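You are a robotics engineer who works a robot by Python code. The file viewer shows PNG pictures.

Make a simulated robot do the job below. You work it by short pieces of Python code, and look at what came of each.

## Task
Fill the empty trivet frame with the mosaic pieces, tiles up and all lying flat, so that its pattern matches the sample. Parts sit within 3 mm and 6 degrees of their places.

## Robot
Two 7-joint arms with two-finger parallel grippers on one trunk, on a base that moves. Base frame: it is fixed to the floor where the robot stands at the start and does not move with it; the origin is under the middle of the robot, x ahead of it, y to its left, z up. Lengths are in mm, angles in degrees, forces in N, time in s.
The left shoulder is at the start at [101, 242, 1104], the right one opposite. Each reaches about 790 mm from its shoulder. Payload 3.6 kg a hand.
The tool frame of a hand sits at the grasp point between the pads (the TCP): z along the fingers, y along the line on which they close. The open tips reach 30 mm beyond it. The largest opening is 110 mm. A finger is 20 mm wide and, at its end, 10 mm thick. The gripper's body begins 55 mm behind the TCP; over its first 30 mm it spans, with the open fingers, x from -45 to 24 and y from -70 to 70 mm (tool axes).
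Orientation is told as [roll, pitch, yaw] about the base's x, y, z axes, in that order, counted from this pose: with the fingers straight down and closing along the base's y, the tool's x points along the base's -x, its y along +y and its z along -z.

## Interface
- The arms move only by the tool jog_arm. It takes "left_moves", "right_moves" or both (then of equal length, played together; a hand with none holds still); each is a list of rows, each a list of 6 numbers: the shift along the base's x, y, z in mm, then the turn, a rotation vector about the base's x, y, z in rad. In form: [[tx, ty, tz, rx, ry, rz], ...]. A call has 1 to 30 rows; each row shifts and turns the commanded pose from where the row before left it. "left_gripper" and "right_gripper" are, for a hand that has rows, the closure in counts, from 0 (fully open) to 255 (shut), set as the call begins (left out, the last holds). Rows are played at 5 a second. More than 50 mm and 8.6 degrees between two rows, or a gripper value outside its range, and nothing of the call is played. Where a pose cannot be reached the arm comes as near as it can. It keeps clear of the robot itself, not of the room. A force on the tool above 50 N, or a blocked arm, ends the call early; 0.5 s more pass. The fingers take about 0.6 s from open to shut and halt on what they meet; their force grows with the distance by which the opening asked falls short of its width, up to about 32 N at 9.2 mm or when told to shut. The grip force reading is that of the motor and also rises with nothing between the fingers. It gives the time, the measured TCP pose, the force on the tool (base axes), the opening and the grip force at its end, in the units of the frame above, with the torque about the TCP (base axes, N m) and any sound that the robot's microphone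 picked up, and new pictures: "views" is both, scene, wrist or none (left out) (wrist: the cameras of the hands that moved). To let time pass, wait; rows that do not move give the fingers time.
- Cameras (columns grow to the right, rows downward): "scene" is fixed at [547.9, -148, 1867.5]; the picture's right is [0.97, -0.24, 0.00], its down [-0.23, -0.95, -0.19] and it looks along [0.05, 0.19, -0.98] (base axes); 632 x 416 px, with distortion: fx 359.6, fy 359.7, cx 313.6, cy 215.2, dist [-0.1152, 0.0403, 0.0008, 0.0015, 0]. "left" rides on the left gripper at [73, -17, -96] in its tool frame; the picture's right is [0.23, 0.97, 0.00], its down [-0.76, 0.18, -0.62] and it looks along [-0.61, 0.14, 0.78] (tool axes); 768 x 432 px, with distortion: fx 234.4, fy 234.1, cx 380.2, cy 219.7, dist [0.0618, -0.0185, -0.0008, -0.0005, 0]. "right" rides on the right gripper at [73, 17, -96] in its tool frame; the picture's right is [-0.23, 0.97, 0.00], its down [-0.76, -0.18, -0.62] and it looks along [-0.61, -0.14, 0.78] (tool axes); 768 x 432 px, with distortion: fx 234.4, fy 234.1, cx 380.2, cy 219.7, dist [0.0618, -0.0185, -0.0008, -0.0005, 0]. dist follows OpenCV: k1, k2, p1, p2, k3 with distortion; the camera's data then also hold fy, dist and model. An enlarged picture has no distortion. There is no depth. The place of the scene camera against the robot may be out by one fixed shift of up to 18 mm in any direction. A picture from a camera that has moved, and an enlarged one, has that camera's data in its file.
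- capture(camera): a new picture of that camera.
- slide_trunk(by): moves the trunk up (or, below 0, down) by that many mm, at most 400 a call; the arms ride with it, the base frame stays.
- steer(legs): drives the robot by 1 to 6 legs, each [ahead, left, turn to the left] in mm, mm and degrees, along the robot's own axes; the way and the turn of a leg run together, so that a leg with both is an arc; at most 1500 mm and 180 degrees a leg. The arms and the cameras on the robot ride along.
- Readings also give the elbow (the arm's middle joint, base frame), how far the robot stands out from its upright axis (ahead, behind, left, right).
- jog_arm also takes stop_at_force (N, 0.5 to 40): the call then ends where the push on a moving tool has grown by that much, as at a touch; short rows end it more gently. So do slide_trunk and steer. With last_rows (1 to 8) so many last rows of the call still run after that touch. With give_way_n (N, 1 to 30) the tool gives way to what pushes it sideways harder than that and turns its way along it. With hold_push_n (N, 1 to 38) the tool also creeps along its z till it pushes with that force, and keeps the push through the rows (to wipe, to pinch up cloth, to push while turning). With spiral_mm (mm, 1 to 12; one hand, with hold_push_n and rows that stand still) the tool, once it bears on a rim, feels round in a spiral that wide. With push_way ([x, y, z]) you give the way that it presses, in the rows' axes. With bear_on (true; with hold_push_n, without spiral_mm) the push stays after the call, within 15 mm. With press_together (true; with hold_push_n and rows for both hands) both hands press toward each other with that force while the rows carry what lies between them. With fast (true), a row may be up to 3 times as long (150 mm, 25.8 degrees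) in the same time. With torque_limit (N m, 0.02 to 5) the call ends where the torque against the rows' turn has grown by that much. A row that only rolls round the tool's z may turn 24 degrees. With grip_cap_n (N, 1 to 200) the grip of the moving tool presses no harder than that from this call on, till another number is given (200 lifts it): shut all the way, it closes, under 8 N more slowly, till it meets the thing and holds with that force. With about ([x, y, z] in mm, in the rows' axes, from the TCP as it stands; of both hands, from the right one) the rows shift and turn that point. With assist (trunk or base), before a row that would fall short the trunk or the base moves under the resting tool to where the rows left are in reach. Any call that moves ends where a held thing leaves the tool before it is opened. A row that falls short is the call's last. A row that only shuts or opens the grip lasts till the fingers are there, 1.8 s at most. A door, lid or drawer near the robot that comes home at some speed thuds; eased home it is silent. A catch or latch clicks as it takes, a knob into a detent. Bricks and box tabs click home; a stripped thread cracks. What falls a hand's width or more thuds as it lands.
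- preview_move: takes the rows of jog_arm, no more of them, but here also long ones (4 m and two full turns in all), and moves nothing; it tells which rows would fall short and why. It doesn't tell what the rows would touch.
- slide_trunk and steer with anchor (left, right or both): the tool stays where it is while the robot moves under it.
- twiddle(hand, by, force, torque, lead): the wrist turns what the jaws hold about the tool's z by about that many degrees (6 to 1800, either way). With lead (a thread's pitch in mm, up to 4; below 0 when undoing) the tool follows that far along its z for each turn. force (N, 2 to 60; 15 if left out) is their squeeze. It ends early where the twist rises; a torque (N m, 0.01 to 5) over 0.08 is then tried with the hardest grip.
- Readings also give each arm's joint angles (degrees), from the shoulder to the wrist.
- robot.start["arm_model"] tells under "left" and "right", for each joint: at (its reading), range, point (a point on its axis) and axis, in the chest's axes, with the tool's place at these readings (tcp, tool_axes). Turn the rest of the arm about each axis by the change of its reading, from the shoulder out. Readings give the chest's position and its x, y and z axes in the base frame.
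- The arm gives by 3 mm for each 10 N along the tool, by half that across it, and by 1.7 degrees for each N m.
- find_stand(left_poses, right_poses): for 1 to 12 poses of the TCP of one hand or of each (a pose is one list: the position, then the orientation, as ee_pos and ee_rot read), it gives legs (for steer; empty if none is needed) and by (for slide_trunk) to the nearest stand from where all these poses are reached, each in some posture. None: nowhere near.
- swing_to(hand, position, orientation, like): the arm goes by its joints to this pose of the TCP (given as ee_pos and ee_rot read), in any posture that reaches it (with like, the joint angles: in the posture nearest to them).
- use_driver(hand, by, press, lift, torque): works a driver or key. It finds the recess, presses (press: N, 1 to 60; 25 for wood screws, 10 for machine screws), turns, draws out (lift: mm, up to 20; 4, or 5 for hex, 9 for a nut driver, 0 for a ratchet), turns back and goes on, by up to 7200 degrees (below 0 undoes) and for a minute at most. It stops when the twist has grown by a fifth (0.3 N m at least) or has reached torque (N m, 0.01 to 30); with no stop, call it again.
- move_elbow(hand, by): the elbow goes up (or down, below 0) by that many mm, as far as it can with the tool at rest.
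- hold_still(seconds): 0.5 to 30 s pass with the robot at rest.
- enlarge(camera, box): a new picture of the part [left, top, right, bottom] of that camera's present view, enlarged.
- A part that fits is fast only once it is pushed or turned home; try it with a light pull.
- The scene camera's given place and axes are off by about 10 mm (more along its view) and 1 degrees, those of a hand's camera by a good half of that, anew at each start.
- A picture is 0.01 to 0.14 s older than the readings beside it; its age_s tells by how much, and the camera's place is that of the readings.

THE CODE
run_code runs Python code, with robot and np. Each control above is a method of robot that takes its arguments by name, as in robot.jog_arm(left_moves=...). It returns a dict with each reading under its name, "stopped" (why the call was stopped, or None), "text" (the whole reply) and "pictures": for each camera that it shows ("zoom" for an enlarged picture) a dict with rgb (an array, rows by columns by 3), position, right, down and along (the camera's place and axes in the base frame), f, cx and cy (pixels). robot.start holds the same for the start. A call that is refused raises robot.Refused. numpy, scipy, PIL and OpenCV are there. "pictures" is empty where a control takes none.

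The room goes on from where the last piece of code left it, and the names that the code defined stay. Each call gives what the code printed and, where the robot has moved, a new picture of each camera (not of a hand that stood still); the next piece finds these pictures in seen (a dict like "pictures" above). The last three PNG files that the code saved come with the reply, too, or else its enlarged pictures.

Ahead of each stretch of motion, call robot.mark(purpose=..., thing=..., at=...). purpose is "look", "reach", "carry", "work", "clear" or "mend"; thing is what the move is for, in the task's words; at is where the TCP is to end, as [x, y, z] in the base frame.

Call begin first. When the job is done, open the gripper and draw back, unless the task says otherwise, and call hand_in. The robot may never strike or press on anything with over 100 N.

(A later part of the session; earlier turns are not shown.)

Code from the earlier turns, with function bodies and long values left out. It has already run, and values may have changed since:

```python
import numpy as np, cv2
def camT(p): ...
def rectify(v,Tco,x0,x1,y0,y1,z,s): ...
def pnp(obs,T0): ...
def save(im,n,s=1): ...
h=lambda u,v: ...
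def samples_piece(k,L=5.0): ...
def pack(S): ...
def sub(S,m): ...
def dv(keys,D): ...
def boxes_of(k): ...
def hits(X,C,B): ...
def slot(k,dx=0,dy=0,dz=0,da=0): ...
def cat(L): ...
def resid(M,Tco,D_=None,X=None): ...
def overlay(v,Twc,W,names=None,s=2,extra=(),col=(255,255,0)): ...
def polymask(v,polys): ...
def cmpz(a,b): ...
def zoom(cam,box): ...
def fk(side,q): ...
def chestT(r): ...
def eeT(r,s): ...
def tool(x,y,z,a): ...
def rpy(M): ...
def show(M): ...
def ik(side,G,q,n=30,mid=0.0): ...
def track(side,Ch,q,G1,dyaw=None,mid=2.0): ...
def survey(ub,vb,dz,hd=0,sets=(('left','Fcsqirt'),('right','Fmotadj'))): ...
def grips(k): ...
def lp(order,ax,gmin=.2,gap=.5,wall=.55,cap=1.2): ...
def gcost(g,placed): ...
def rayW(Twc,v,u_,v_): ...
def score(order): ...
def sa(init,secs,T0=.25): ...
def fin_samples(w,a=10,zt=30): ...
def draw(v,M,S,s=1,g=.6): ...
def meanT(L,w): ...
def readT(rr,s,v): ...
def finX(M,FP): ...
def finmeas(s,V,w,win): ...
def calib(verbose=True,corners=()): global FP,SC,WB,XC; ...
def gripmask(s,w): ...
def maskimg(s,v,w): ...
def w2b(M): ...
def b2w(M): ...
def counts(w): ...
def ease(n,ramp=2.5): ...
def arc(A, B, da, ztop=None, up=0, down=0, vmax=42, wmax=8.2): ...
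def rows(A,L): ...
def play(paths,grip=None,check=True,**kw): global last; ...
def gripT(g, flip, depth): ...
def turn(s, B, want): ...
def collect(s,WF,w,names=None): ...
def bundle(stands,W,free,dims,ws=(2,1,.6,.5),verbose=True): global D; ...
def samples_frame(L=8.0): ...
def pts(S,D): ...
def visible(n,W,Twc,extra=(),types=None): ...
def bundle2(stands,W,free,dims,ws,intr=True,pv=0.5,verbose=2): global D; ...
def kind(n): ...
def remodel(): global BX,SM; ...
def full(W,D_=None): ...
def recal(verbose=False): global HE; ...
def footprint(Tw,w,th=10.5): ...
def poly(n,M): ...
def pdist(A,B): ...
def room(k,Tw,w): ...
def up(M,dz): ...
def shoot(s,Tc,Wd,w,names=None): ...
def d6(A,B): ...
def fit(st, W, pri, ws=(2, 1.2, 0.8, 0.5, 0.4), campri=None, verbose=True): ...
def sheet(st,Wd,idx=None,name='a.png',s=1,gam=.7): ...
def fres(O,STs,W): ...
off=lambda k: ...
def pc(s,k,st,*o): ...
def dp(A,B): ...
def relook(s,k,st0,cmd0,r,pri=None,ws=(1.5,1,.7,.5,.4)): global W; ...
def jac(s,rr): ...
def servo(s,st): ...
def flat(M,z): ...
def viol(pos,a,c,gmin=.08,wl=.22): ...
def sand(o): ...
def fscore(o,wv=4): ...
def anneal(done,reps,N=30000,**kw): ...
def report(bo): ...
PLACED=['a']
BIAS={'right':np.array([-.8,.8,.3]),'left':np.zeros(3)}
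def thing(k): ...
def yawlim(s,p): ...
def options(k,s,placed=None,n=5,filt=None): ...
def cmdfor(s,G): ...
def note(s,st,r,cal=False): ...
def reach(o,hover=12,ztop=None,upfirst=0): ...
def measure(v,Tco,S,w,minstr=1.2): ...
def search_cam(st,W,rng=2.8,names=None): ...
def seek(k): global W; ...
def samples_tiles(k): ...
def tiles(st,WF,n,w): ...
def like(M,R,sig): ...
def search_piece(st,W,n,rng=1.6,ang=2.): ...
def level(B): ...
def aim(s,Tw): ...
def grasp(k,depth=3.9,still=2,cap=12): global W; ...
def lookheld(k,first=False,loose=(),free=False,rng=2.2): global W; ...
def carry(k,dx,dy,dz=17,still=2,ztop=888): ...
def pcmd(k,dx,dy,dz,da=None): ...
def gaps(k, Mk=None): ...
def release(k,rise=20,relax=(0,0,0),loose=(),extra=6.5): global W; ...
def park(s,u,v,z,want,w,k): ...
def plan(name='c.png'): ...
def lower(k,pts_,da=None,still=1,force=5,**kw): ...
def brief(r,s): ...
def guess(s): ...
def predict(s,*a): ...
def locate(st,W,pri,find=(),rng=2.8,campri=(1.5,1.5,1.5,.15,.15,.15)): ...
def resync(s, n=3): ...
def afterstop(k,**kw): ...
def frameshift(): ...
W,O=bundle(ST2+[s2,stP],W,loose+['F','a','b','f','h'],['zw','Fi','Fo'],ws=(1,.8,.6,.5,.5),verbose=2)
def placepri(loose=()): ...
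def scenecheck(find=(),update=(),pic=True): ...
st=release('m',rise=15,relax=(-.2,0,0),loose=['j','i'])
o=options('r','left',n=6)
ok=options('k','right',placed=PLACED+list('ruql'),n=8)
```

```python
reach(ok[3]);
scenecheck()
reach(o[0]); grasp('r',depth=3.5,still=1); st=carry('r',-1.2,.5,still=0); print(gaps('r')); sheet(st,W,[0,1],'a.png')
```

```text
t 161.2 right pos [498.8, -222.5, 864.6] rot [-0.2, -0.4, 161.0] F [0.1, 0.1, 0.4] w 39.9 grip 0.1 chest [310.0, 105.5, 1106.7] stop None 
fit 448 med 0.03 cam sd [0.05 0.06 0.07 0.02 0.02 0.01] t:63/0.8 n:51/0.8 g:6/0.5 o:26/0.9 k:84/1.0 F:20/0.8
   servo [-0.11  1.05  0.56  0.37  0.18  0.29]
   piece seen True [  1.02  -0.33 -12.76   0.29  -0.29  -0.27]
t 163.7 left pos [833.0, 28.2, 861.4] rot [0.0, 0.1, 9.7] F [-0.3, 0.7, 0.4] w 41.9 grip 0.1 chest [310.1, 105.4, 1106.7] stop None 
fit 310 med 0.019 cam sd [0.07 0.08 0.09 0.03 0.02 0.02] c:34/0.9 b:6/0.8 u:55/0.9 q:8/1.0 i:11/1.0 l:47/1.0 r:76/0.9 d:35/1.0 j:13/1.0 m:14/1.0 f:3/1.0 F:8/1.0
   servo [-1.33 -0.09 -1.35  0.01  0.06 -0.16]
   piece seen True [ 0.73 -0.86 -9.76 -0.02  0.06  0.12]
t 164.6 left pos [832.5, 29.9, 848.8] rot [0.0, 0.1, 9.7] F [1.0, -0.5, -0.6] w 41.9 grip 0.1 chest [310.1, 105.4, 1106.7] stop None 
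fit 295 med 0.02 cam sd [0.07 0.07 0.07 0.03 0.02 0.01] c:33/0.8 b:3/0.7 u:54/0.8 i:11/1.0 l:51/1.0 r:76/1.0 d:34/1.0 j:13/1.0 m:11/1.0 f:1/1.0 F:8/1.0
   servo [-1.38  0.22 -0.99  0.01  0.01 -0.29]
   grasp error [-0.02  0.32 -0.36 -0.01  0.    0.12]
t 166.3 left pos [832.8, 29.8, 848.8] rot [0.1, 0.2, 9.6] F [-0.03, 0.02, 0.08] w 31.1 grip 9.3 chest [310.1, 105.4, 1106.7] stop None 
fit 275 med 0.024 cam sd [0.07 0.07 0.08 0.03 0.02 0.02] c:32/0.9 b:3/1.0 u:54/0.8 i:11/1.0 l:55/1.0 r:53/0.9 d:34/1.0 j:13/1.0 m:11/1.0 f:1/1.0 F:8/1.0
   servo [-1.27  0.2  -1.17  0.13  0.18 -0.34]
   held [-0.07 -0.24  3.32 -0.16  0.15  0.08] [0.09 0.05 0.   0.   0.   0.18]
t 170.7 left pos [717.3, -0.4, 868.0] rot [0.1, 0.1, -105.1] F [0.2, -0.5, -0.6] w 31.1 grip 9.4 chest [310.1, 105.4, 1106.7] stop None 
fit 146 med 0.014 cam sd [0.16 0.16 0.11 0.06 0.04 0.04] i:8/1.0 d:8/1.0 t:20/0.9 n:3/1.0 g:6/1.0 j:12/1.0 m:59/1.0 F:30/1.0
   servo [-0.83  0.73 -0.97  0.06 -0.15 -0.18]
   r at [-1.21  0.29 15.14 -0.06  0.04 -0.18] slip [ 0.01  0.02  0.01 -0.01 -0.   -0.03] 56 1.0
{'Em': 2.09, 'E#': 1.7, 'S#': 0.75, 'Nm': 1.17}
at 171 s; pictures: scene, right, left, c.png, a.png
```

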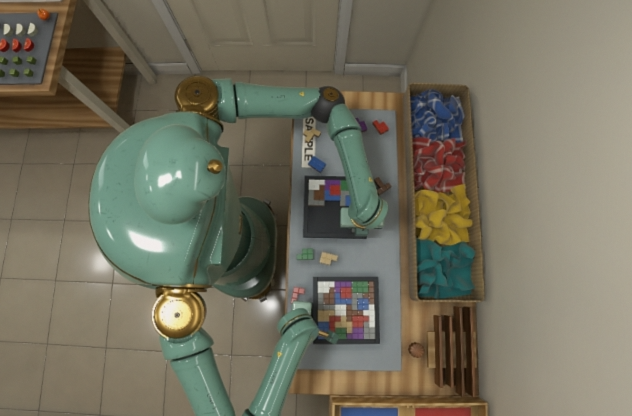

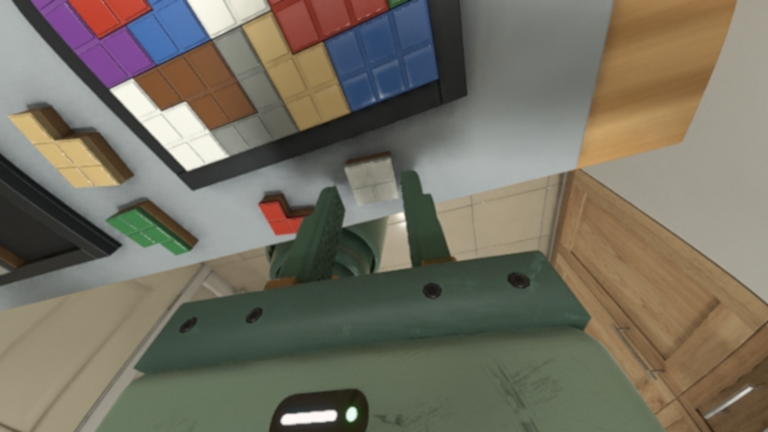

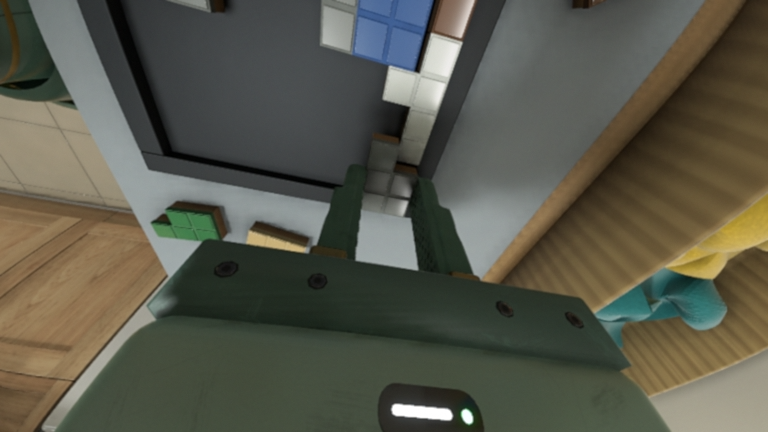

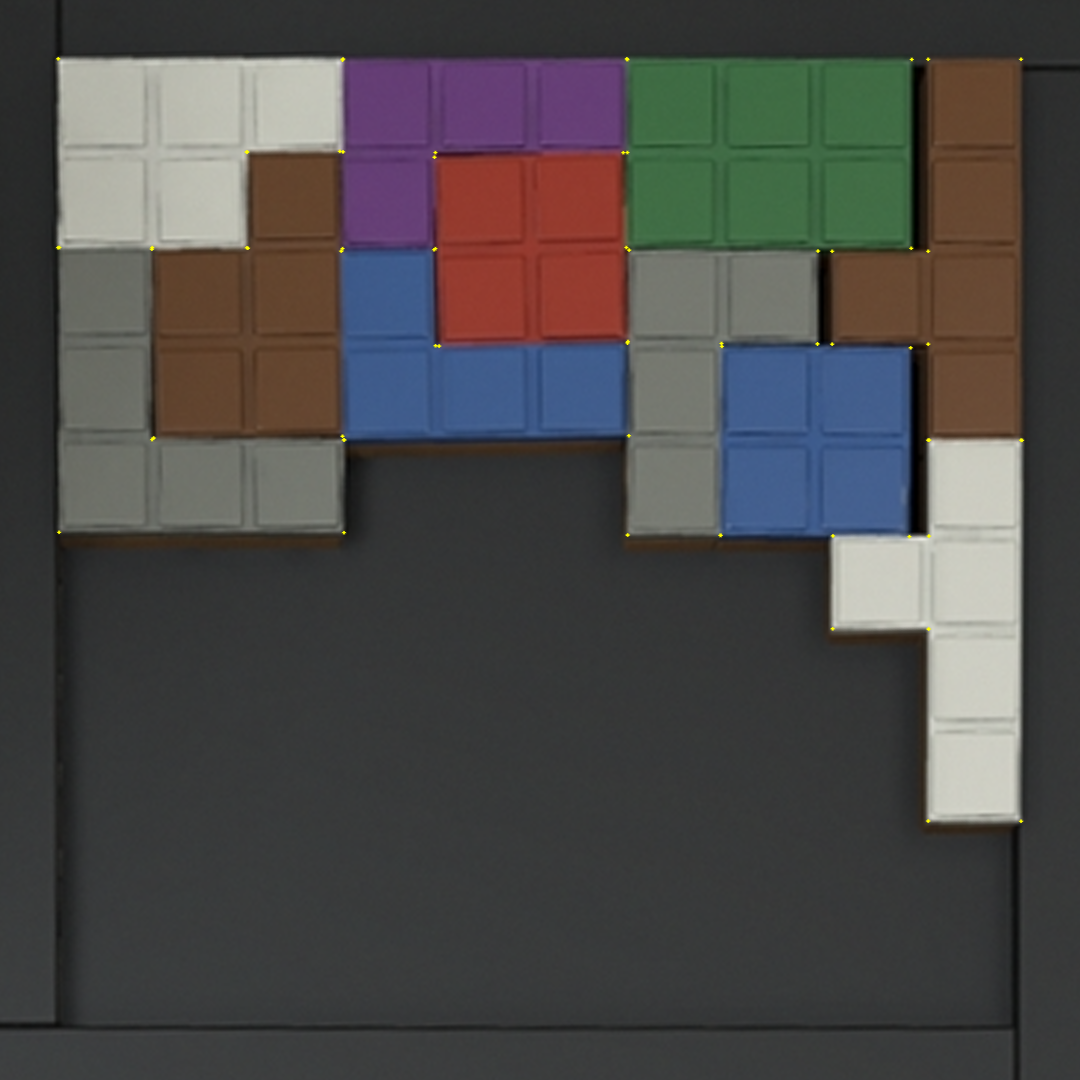

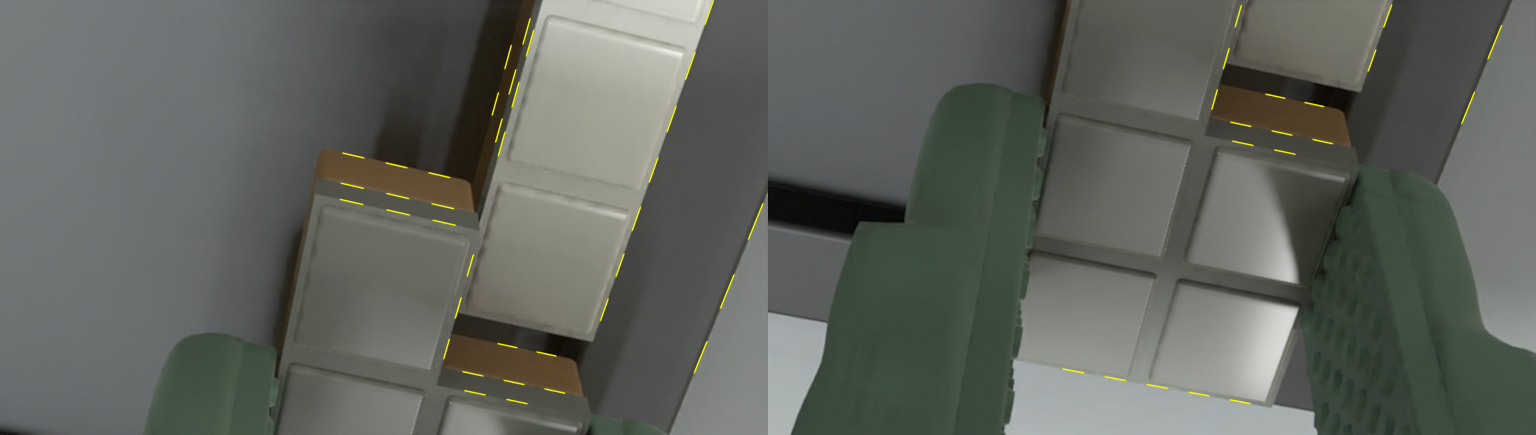

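```python
print(BIAS)
st=lower('r',[(-1.2,.45,11.5),(-1.2,.5,6),(-.5,.1,2),(.3,-.35,.4)],force=5)
```

```text
{'right': array([-1.2,  1. , -0.2]), 'left': array([-0.8,  0.9,  0.9])}
t 172.1 left pos [719.4, -2.0, 854.5] rot [0.0, 0.1, -105.0] F [-0.2, 0.2, -0.6] w 31.1 grip 9.2 chest [310.0, 105.4, 1106.7] stop None 
fit 125 med 0.012 cam sd [0.13 0.16 0.09 0.06 0.04 0.03] i:8/1.0 d:5/1.0 t:2/1.0 g:6/1.0 j:12/1.0 m:62/1.0 F:30/1.0
   servo [-0.59  0.86 -0.66  0.04 -0.1  -0.14]
   r at [ 0.46 -0.17  0.74 -0.08  0.08 -0.14] slip [-0.04 -0.02  0.01 -0.01 -0.   -0.17] 43 1.0
   miss [0.16 0.18 0.34] {'Em': 0.44, 'E#': 0.03, 'S#': 0.3, 'Nm': 1.63}
at 172 s; pictures: scene, left, a.png
```

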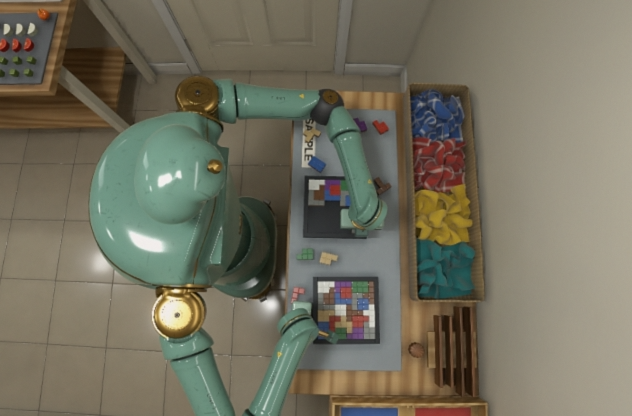

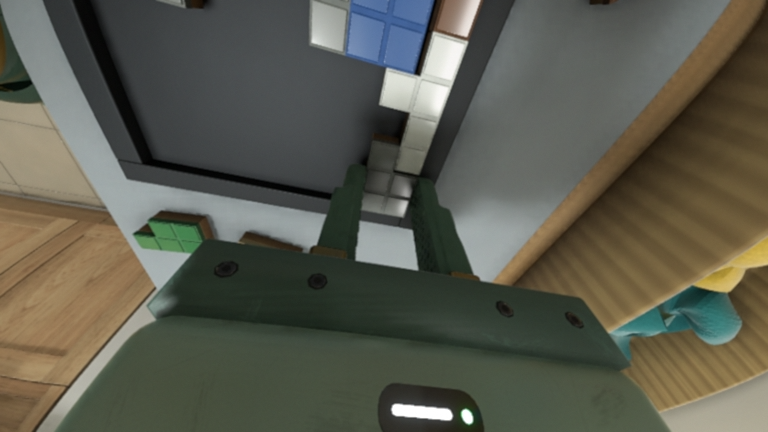

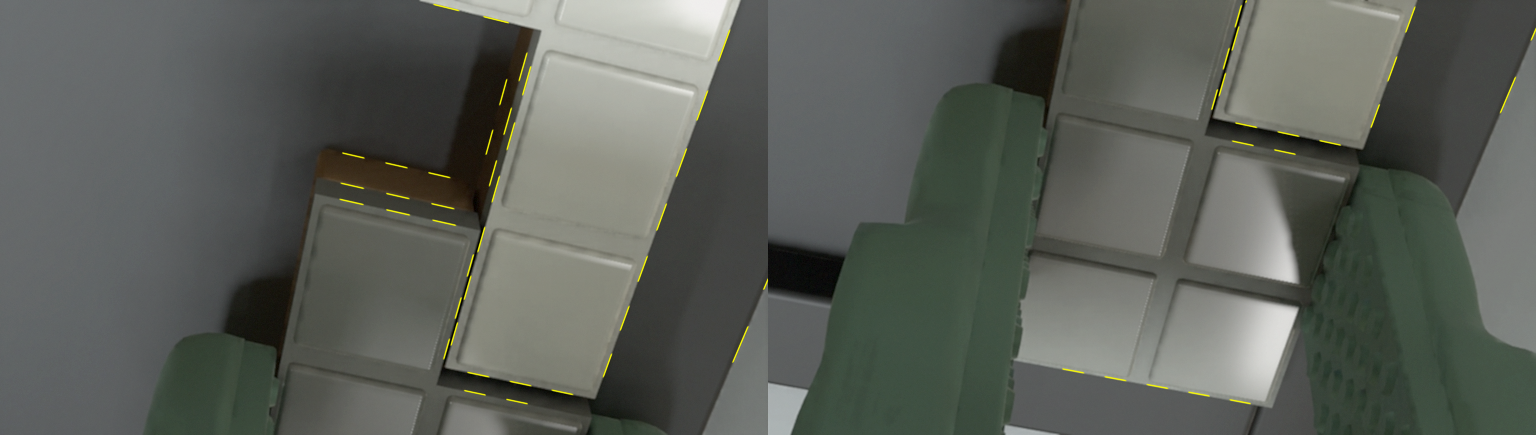

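```python
st=release('r',rise=15,relax=(0,-.3,0))
sheet(st,W,[0,1],'b.png')
o=options('u','left',n=6)
```

```text
t 173.7 left pos [717.7, -1.6, 870.1] rot [0.0, 0.2, -105.0] F [0.2, -0.5, 0.3] w 38.3 grip 0.0 chest [309.9, 105.3, 1106.7] stop None 
fit 221 med 0.013 cam sd [0.14 0.16 0.08 0.05 0.04 0.03] i:8/1.0 r:63/1.0 d:6/1.0 t:24/1.0 n:2/1.0 g:5/1.0 j:12/1.0 m:64/1.0 F:37/1.0
   servo [-1.06  0.95 -0.59  0.05 -0.06 -0.1 ]
  laid r [ 0.42 -0.06 -0.    0.    0.    0.15] flatness [ 0.02  0.02 -0.02  0.15 -0.05  0.02] {'Em': 0.53, 'E#': 0.04, 'S#': 0.42, 'Nm': 1.45}
u left limits [-249.   95.] [-295.   49.]
  0 cost 0.23 ax 1 c [-0.2  1.6] w 32 ov 20 drop False sym 0 pick -72 place 0 room (9.1, 'q')
  1 cost 0.92 ax 1 c [-24.2  -6.4] w 16 ov 13 drop False sym 0 pick -72 place 0 room (29.1, 'q')
  2 cost 2.53 ax 0 c [-3.2 -8.4] w 48 ov 16 drop True sym 0 pick -162 place -90 room (44.7, 'q')
  3 cost 2.71 ax 1 c [9.8 1.6] w 32 ov 20 drop True sym 0 pick -72 place 0 room (9.1, 'q')
  4 cost 4.43 ax 0 c [ 4.8 14.6] w 32 ov 13 drop True sym 0 pick -162 place -90 room (22.5, 'q')
at 174 s; pictures: scene, left, b.png
```

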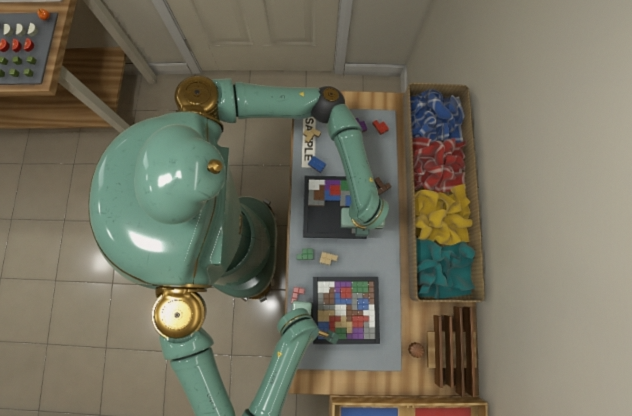

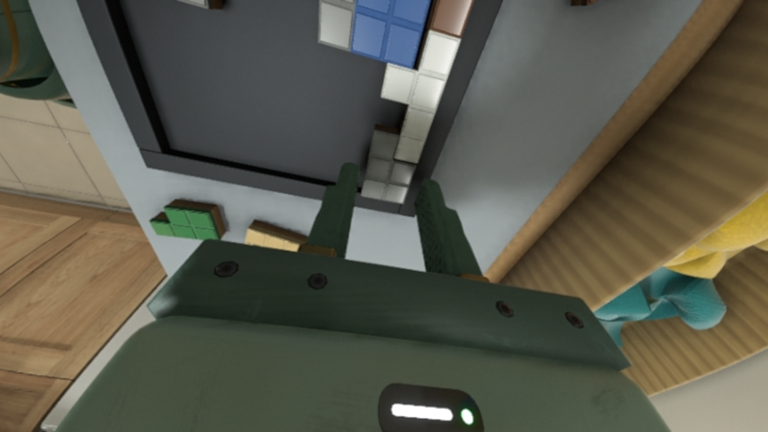

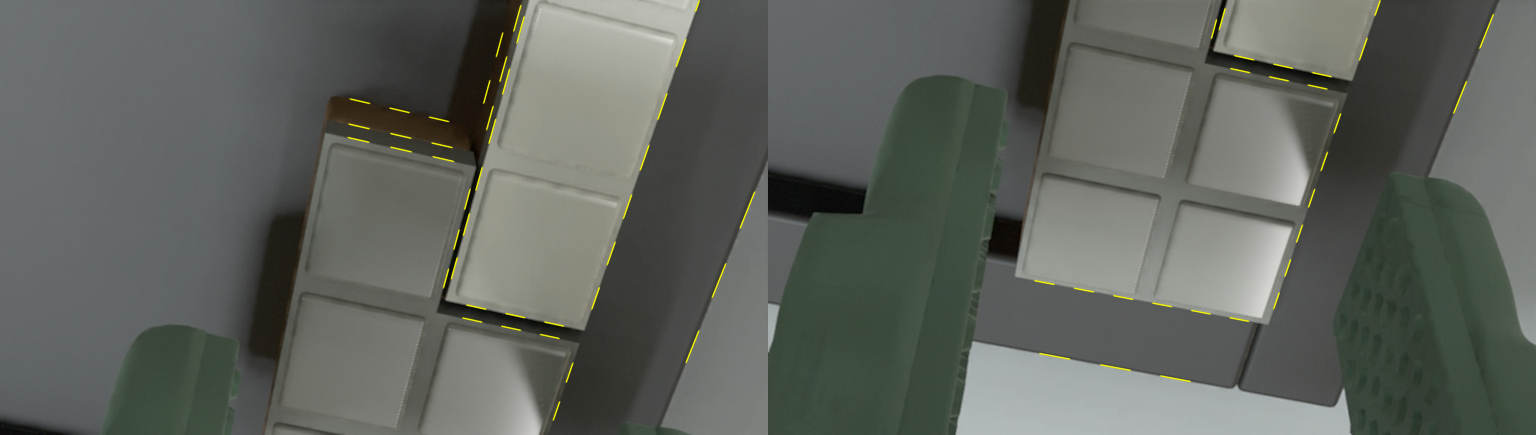

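```python
reach(o[0]); grasp('u',depth=3.5,still=1); st=carry('u',-1.0,1.3,still=0); print(gaps('u')); sheet(st,W,[0,1],'a.png')
```

```text
t 176.5 left pos [816.2, 310.1, 861.8] rot [0.1, 0.1, -87.1] F [0.6, 0.1, -0.4] w 38.3 grip 0.1 chest [308.0, 105.2, 1106.3] stop None 
fit 168 med 0.02 cam sd [0.21 0.18 0.1  0.06 0.05 0.02] p:63/0.8 s:7/1.0 u:80/1.0 q:18/1.0
   servo [-0.63  1.49 -0.48 -0.11 -0.1  -0.1 ]
   piece seen True [  0.53   0.17 -10.62  -0.09  -0.12   0.03]
t 177.5 left pos [815.4, 309.3, 848.8] rot [0.1, 0.1, -87.1] F [0.2, -0.5, 0.3] w 38.3 grip 0.0 chest [308.0, 105.2, 1106.3] stop None 
fit 155 med 0.022 cam sd [0.2  0.22 0.1  0.08 0.05 0.03] p:64/0.8 s:1/1.0 u:75/1.0 q:15/1.0
   servo [-0.75  0.55 -0.3  -0.07 -0.08 -0.11]
   grasp error [-0.92 -0.17 -0.19 -0.08 -0.07 -0.  ]
t 179.2 left pos [815.8, 309.3, 848.9] rot [0.3, -0.1, -87.0] F [0.17, -0.01, 0.14] w 31.0 grip 9.5 chest [308.1, 105.2, 1106.3] stop None 
fit 139 med 0.035 cam sd [0.2  0.21 0.11 0.08 0.06 0.03] p:64/0.8 s:1/1.0 u:53/1.0 q:21/0.9
   servo [-0.21  0.24 -0.37 -0.02 -0.22 -0.12]
   held [-0.72 -0.25  3.39 -0.22 -0.03 -0.12] [0.06 0.12 0.   0.   0.   0.18]
t 182.6 left pos [680.9, 1.7, 867.8] rot [0.2, 0.0, -14.9] F [-0.1, -0.5, 0.0] w 31.0 grip 9.5 chest [310.5, 105.3, 1105.5] stop None 
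fit 672 med 0.028 cam sd [0.05 0.06 0.03 0.02 0.01 0.01] c:27/0.9 s:41/1.0 b:25/0.9 h:44/1.0 e:24/0.8 i:45/1.0 r:17/1.0 d:23/1.0 n:48/1.0 g:50/1.0 j:21/1.0 m:12/1.0 f:23/1.0 a:27/1.0 F:41/0.9
   servo [-1.87 -1.54 -1.65  0.28 -0.05 -0.37]
   u at [-1.45 -1.28 14.46  0.07  0.05 -0.37] slip [ 0.06  0.01  0.01  0.   -0.01 -0.02] 58 1.0
{'Er': 2.17, 'S#': -0.89}
at 183 s; pictures: scene, left, a.png
```

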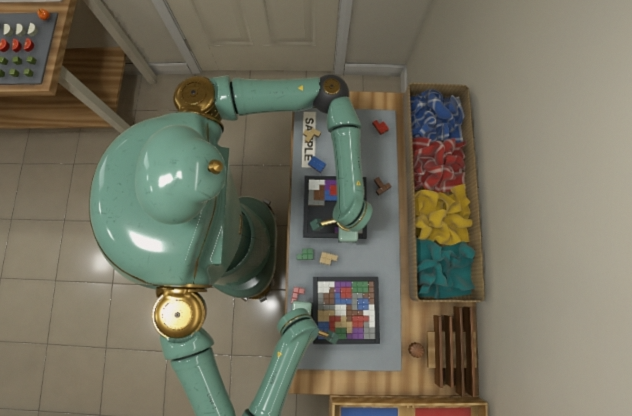

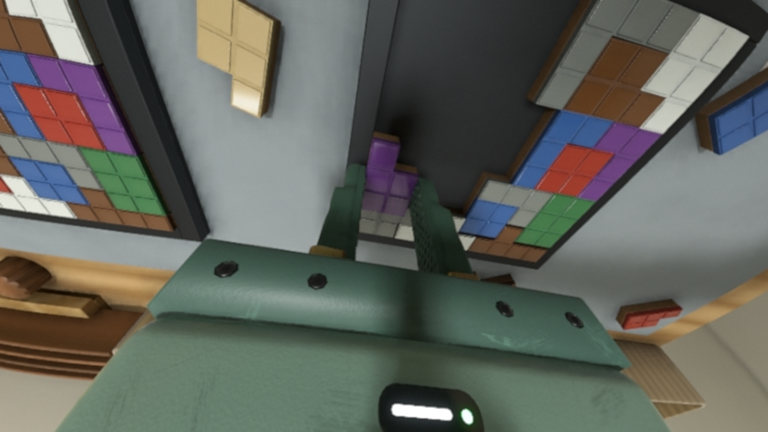

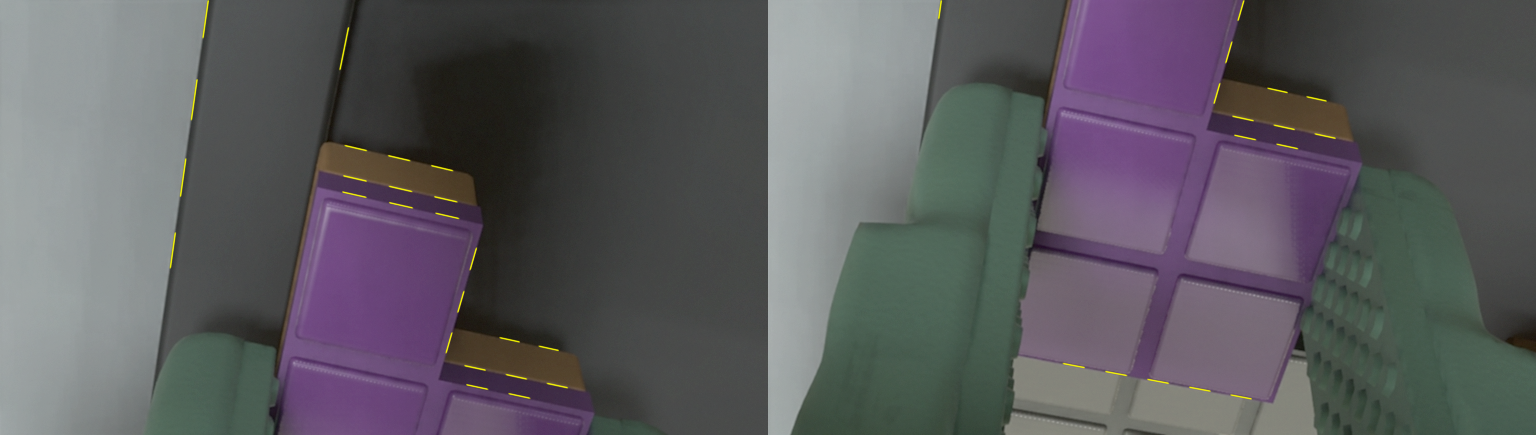

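```python
BIAS['left']=np.array([-.9,.4,-.8])
st=lower('u',[(-1.0,1.2,13),(-1.0,1.2,6),(0,.3,2),(.7,-.4,.4)],force=5)
```

```text
t 183.8 left pos [684.5, 3.5, 855.5] rot [0.3, 0.1, -15.0] F [-1.5, 0.2, -0.4] w 31.0 grip 9.7 chest [310.6, 105.3, 1105.5] stop None 
fit 563 med 0.024 cam sd [0.04 0.06 0.03 0.02 0.01 0.01] c:30/1.0 s:27/1.0 b:31/0.9 h:45/0.8 e:29/0.8 i:42/1.0 r:15/1.0 d:24/1.0 n:41/1.0 g:42/1.0 j:21/1.0 m:12/1.0 f:22/1.0 a:27/0.9 F:37/1.0
   servo [-1.15 -1.37 -0.93  0.35  0.04 -0.43]
   u at [ 1.27 -0.02  1.15  0.12  0.15 -0.43] slip [ 0.06  0.01  0.01  0.   -0.01 -0.03] 58 0.79
   miss [0.57 0.38 0.75] {'Er': -0.56, 'S#': 0.35}
at 184 s; pictures: scene, left, a.png
```

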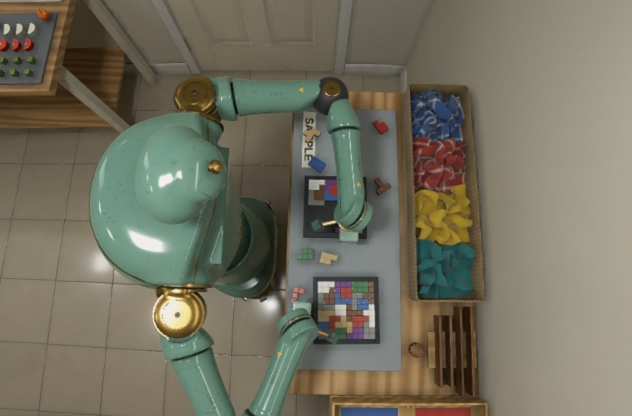

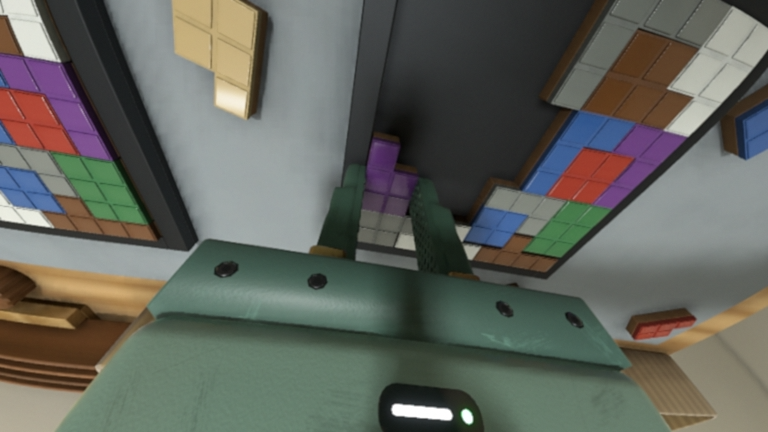

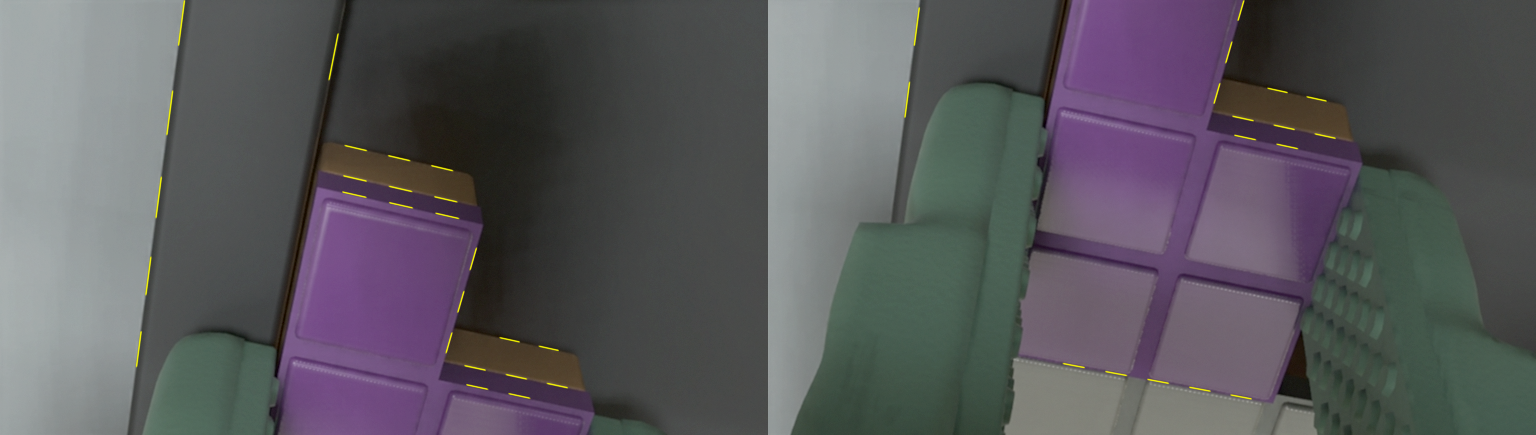

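```python
st=release('u',rise=15,relax=(-.3,-.4,-.5),loose=['r'])
sheet(st,W,[0,1],'b.png')
print(frameshift())
o=options('q','left',n=6)
```

```text
t 185.5 left pos [684.9, 1.6, 869.6] rot [0.2, 0.1, -14.9] F [-0.2, -0.4, -0.5] w 37.9 grip 0.1 chest [310.6, 105.2, 1105.5] stop None 
fit 775 med 0.024 cam sd [0.05 0.06 0.03 0.02 0.01 0.01] c:28/1.0 s:40/1.0 b:24/0.9 u:78/1.0 h:47/1.0 e:28/0.8 i:42/1.0 r:44/1.0 d:21/1.0 n:42/1.0 g:44/1.0 j:20/1.0 m:18/1.0 f:21/1.0 a:26/0.9 F:53/0.7
   servo [-0.53 -1.29 -1.02  0.32  0.05 -0.4 ]
  laid u [ 1.04 -0.11 -0.    0.    0.   -0.01] flatness [-0.04 -0.    0.03  0.01  0.16  0.02] {'Er': -0.12, 'S#': 0.4}
      r [ 0.43 -0.01 -0.    0.    0.   -0.05]
frame shift [-0.53  0.18 -0.   -0.   -0.   -0.02] 73 0.6164383561643836
{'position': array([ 547.9, -148. , 1867.5]), 'right': array([ 0.97, -0.24,  0.  ]), 'down': array([-0.23, -0.95, -0.19]), 'along': array([ 0.05,  0.19, -0.98]), 'f': 2147.5, 'cx': 99.2, 'cy': 259.5, 'age_s': 0.075, 'rgb': array([[[ 96, 100,  99],
        [ 94,  97,  97],
        [ 95,  97,  96],
        ...,
        [111,  86,  57],
        [111,  85,  56],
        [110,  85,  56]],

       [[ 95,  98,  97],
        [ 94,  97,  96],
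        [ 93,  97,  95],
        ...,
        [113,  87,  58],
        [112,  86,  57],
        [113,  87,  58]],

       [[ 92,  96,  95],
        [ 93,  97,  95],
        [ 93,  97,  94],
        ...,
        [110,  84,  56],
        [112,  86,  58],
        [112,  86,  58]],

       ...,

       [[126, 133, 131],
        [127, 134, 133],
        [127, 134, 132],
        ...,
        [131, 105,  76],
        [129, 104,  74],
        [128, 104,  74]],

       [[127, 134, 132],
        [127, 134, 132],
        [128, 135, 133],
        ...,
        [131, 105,  76],
        [130, 105,  75],
        [128, 104,  73]],

       [[127, 134, 132],
        [127, 135, 133],
        [128, 135, 133],
        ...,
        [131, 105,  76],
        [128, 103,  74],
        [127, 103,  72]]], shape=(415, 632, 3), dtype=uint8), 'flt': array([[[ 96., 100.,  99.],
        [ 94.,  97.,  97.],
        [ 95.,  97.,  96.],
        ...,
        [111.,  86.,  57.],
        [111.,  85.,  56.],
        [110.,  85.,  56.]],

       [[ 95.,  98.,  97.],
        [ 94.,  97.,  96.],
        [ 93.,  97.,  95.],
        ...,
        [113.,  87.,  58.],
        [112.,  86.,  57.],
        [113.,  87.,  58.]],

       [[ 92.,  96.,  95.],
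        [ 93.,  97.,  95.],
        [ 93.,  97.,  94.],
        ...,
        [110.,  84.,  56.],
        [112.,  86.,  58.],
        [112.,  86.,  58.]],

       ...,

       [[126., 133., 131.],
        [127., 134., 133.],
        [127., 134., 132.],
        ...,
        [131., 105.,  76.],
        [129., 104.,  74.],
        [128., 104.,  74.]],

       [[127., 134., 132.],
        [127., 134., 132.],
        [128., 135., 133.],
        ...,
        [131., 105.,  76.],
        [130., 105.,  75.],
        [128., 104.,  73.]],

       [[127., 134., 132.],
        [127., 135., 133.],
        [128., 135., 133.],
        ...,
        [131., 105.,  76.],
        [128., 103.,  74.],
        [127., 103.,  72.]]], shape=(415, 632, 3), dtype=float32)}
q left limits [-242.  102.] [-292.   52.]
  0 cost 1.47 ax 1 c [ 0.2 -1.6] w 32 ov 20 drop True sym 0 pick -56 place -180 room (142.7, 'l')
  1 cost 2.56 ax 0 c [3.2 1.4] w 48 ov 13 drop True sym 0 pick 33 place -90 room (132.7, 'l')
  2 cost 2.85 ax 0 c [3.2 1.4] w 48 ov 13 drop True sym 0 pick -146 place -270 room (132.7, 'l')
  3 cost 4.46 ax 0 c [ -4.8 -14.6] w 32 ov 13 drop True sym 0 pick 33 place -90 room (144.1, 'l')
  4 cost 4.74 ax 0 c [ -4.8 -14.6] w 32 ov 13 drop True sym 0 pick -146 place -270 room (144.1, 'l')
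  5 cost 7.69 ax 1 c [24.2  6.4] w 16 ov 13 drop True sym 0 pick -56 place -180 room (150.8, 'p')
at 185 s; pictures: scene, left, b.png
```

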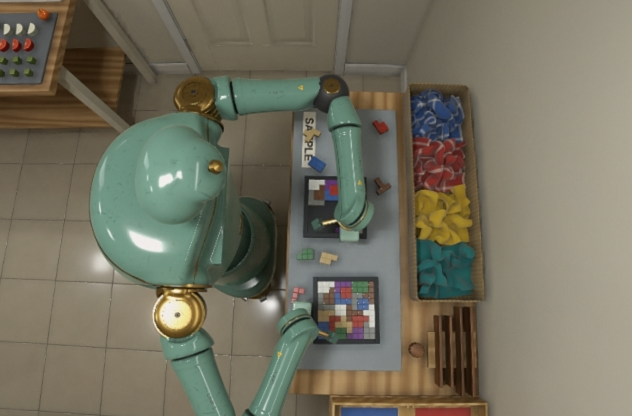

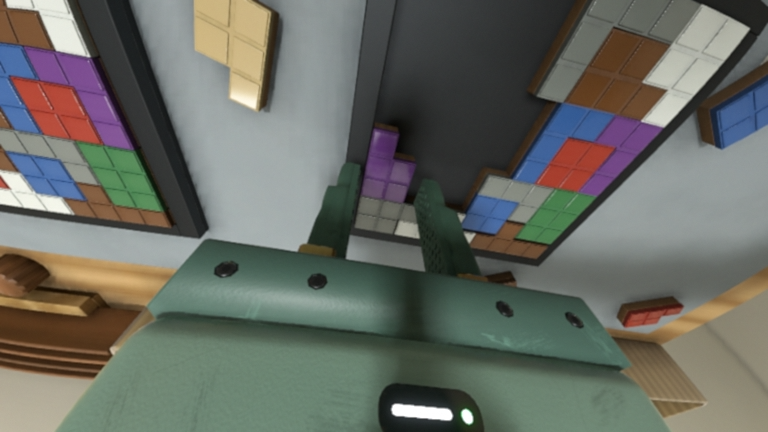

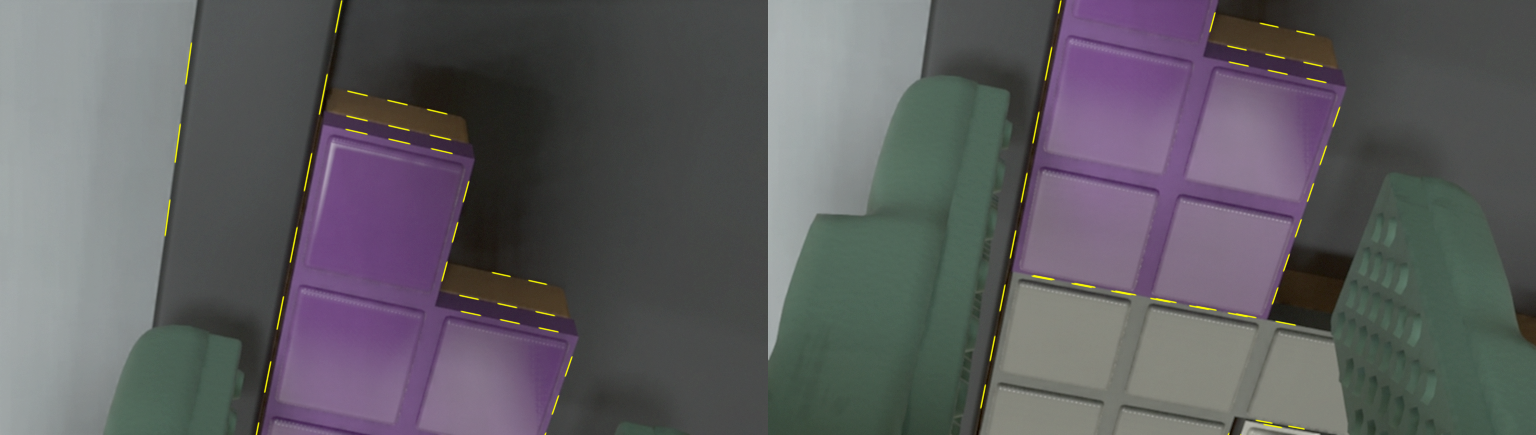

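```python
reach(o[0]); _=frameshift(); scenecheck(); grasp('q',depth=3.3,still=1); st=carry('q',-1.0,.45,dz=17.5,still=0); print(gaps('q')); sheet(st,W,[0,1],'a.png')
```

```text
t 188.1 left pos [879.6, 290.2, 864.2] rot [0.1, 0.0, -71.5] F [-0.8, -0.6, 0.7] w 40.8 grip 0.0 chest [310.0, 106.0, 1105.7] stop None 
fit 109 med 0.014 cam sd [0.44 0.42 0.22 0.09 0.06 0.06] s:14/1.0 b:10/0.9 q:77/1.0 h:3/1.0 f:5/0.8
   servo [-1.16 -0.18 -0.22  0.   -0.06 -0.12]
   piece seen True [ -0.13   0.06 -12.58  -0.06  -0.02   0.01]
frame shift [-0.33  0.47 -0.   -0.   -0.    0.29] 106 0.33962264150943394
t 189.4 left pos [878.5, 290.8, 850.1] rot [0.1, 0.0, -71.4] F [0.1, 0.4, 0.2] w 40.8 grip 0.0 chest [310.0, 106.0, 1105.7] stop None 
fit 74 med 0.011 cam sd [0.43 0.41 0.27 0.13 0.12 0.09] b:1/1.0 q:73/1.0
   servo [-1.13 -0.33 -0.65 -0.07 -0.13 -0.1 ]
   grasp error [-0.16 -0.02  0.43 -0.1  -0.11 -0.02]
t 191.0 left pos [878.5, 290.5, 850.5] rot [0.2, -0.1, -71.4] F [0.02, -0.25, 0.2] w 31.2 grip 9.8 chest [310.0, 106.0, 1105.7] stop None 
fit 55 med 0.011 cam sd [0.57 0.49 0.37 0.13 0.13 0.09] b:2/1.0 q:53/1.0
   servo [-0.63 -0.97 -0.96 -0.13 -0.21 -0.03]
   held [-0.45 -0.18  4.03 -0.16 -0.19 -0.01] [0.45 0.46 0.   0.   0.   0.21]
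t 195.9 left pos [698.8, 31.8, 870.5] rot [0.3, 0.2, 165.2] F [-0.4, 0.3, 0.9] w 31.2 grip 9.8 chest [310.1, 105.9, 1105.4] stop None 
fit 816 med 0.038 cam sd [0.05 0.07 0.03 0.02 0.01 0.01] c:33/1.0 p:22/0.8 s:16/1.0 b:22/1.0 u:17/1.0 h:14/0.9 i:29/1.0 r:51/0.9 d:34/1.0 n:27/0.9 j:47/0.9 m:54/1.0 f:21/0.9 F:20/0.8
   servo [-1.12 -1.2  -1.16 -0.27 -0.16  0.  ]
   q at [-0.53 -1.2  17.15 -0.07 -0.41  0.  ] slip [-0.    0.01  0.01 -0.    0.01 -0.03] 58 1.0
{'Em': 1.42, 'Er': 1.49, 'Sr': -0.69, 'Su': -0.6, 'Nm': 2.68}
at 196 s; pictures: scene, left, c.png, a.png
```

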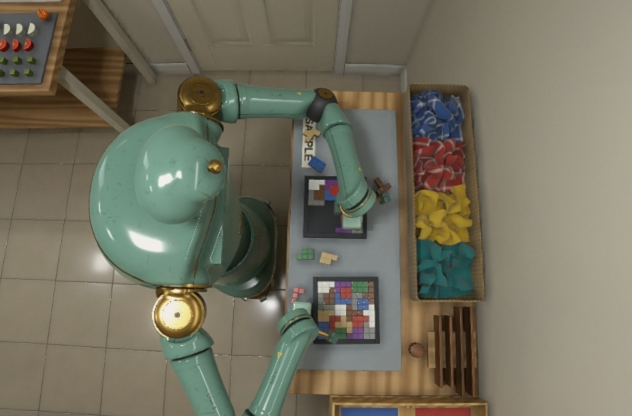

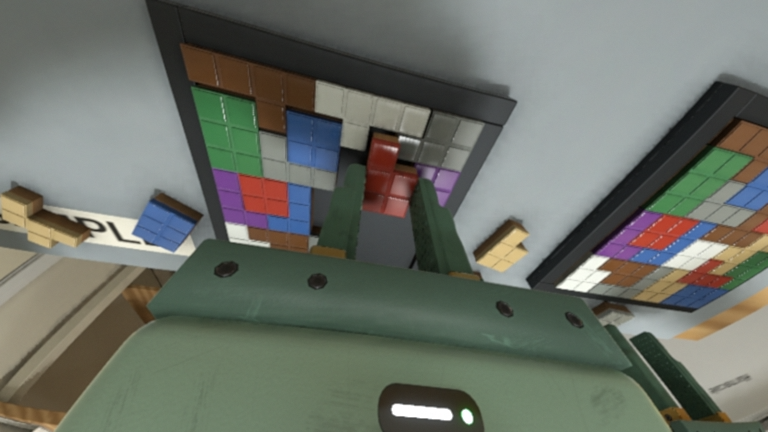

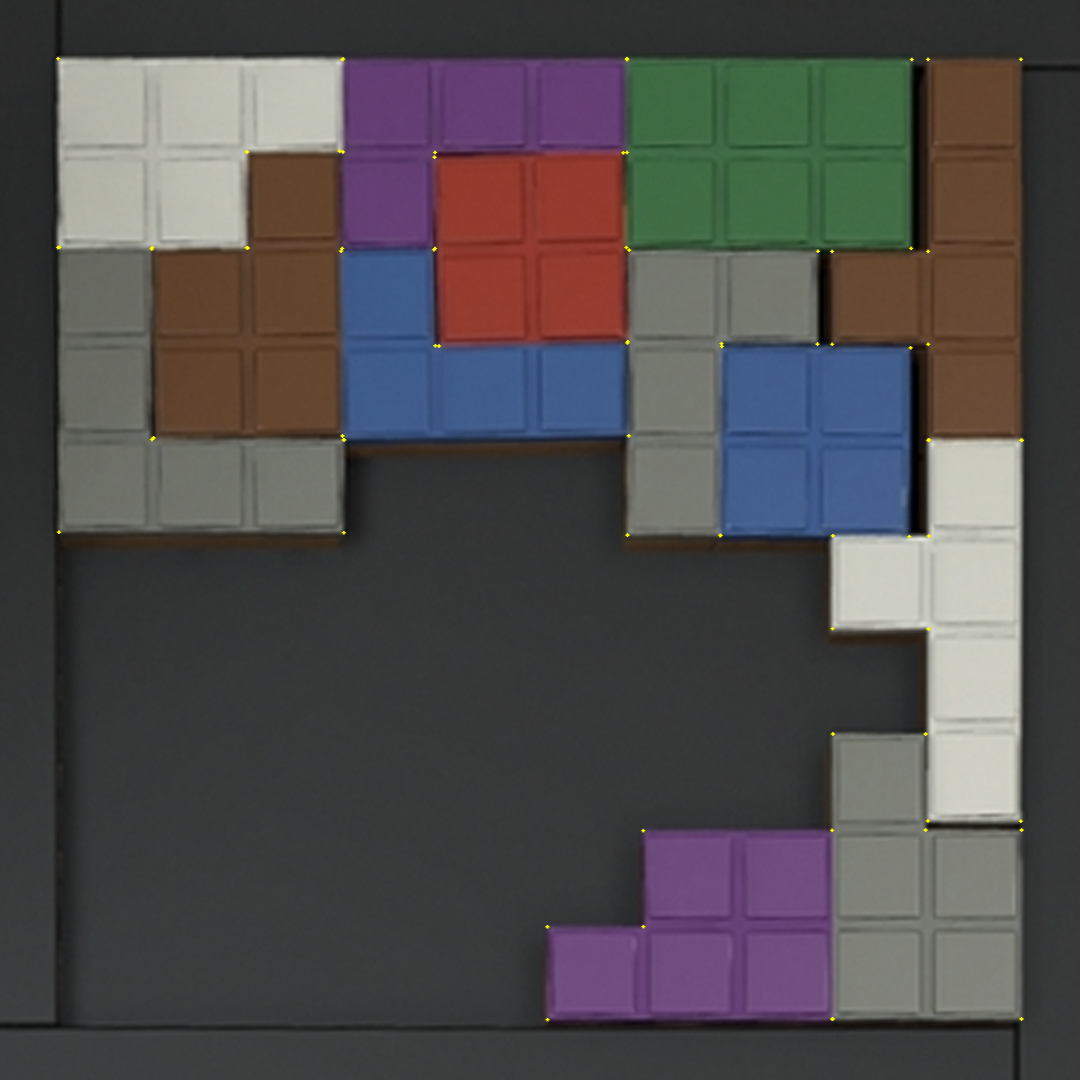

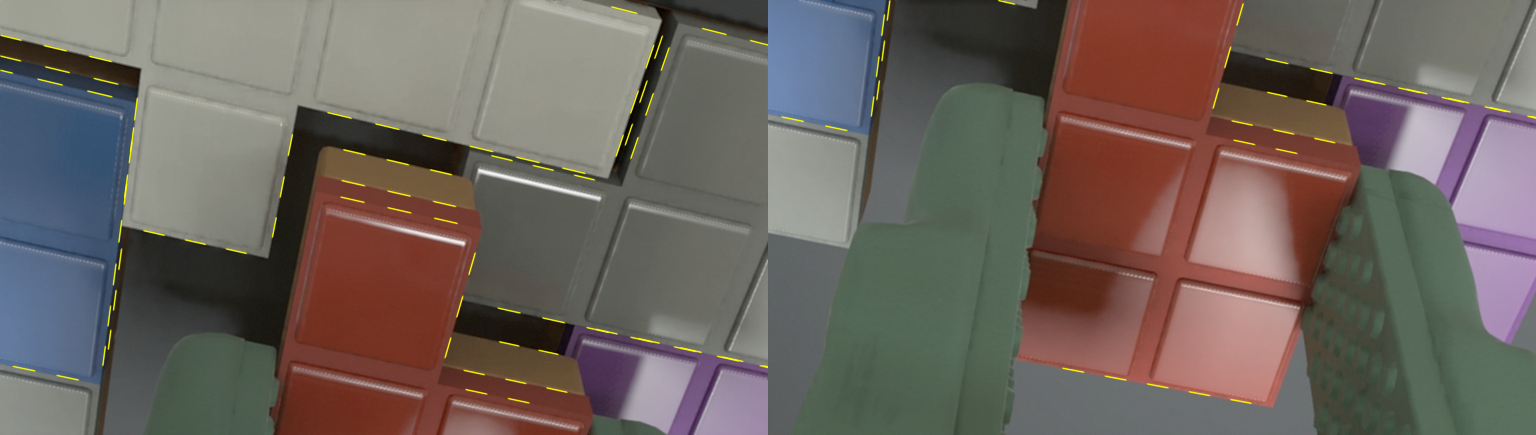

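```python
st=lower('q',[(-.8,.4,15.5),(-.8,.4,10),(-.2,0,6.5),(.6,-.8,4.9)],force=5,loose=['r','u'])
print(off('r'),off('u'))
```

```text
t 197.1 left pos [698.8, 30.9, 858.1] rot [0.3, 0.2, 165.2] F [0.3, 0.1, -0.6] w 31.2 grip 9.8 chest [310.1, 105.8, 1105.4] stop None 
fit 682 med 0.032 cam sd [0.06 0.07 0.04 0.02 0.01 0.01] c:34/1.0 p:11/0.6 s:3/1.0 b:18/0.9 u:14/1.0 h:8/1.0 i:22/1.0 r:45/0.9 d:34/1.0 n:25/0.9 j:46/1.0 m:61/1.0 f:20/0.9 F:19/0.8
   servo [-1.77 -0.86 -1.1  -0.24 -0.14 -0.  ]
   q at [-0.13 -0.62  4.98 -0.04 -0.39  0.  ] slip [-0.01  0.01  0.01 -0.    0.01 -0.03] 47 1.0
      r [ 0.44 -0.06 -0.    0.    0.   -0.11]
      u [ 0.99 -0.06 -0.    0.    0.   -0.14]
   miss [-0.73  0.18  0.08] {'Em': 1.01, 'Er': 1.09, 'Sr': -0.09, 'Su': -0.08, 'Nm': 2.07}
[ 0.44 -0.06 -0.    0.    0.   -0.11] [ 0.99 -0.06 -0.    0.    0.   -0.14]
at 197 s; pictures: scene, left, a.png
```

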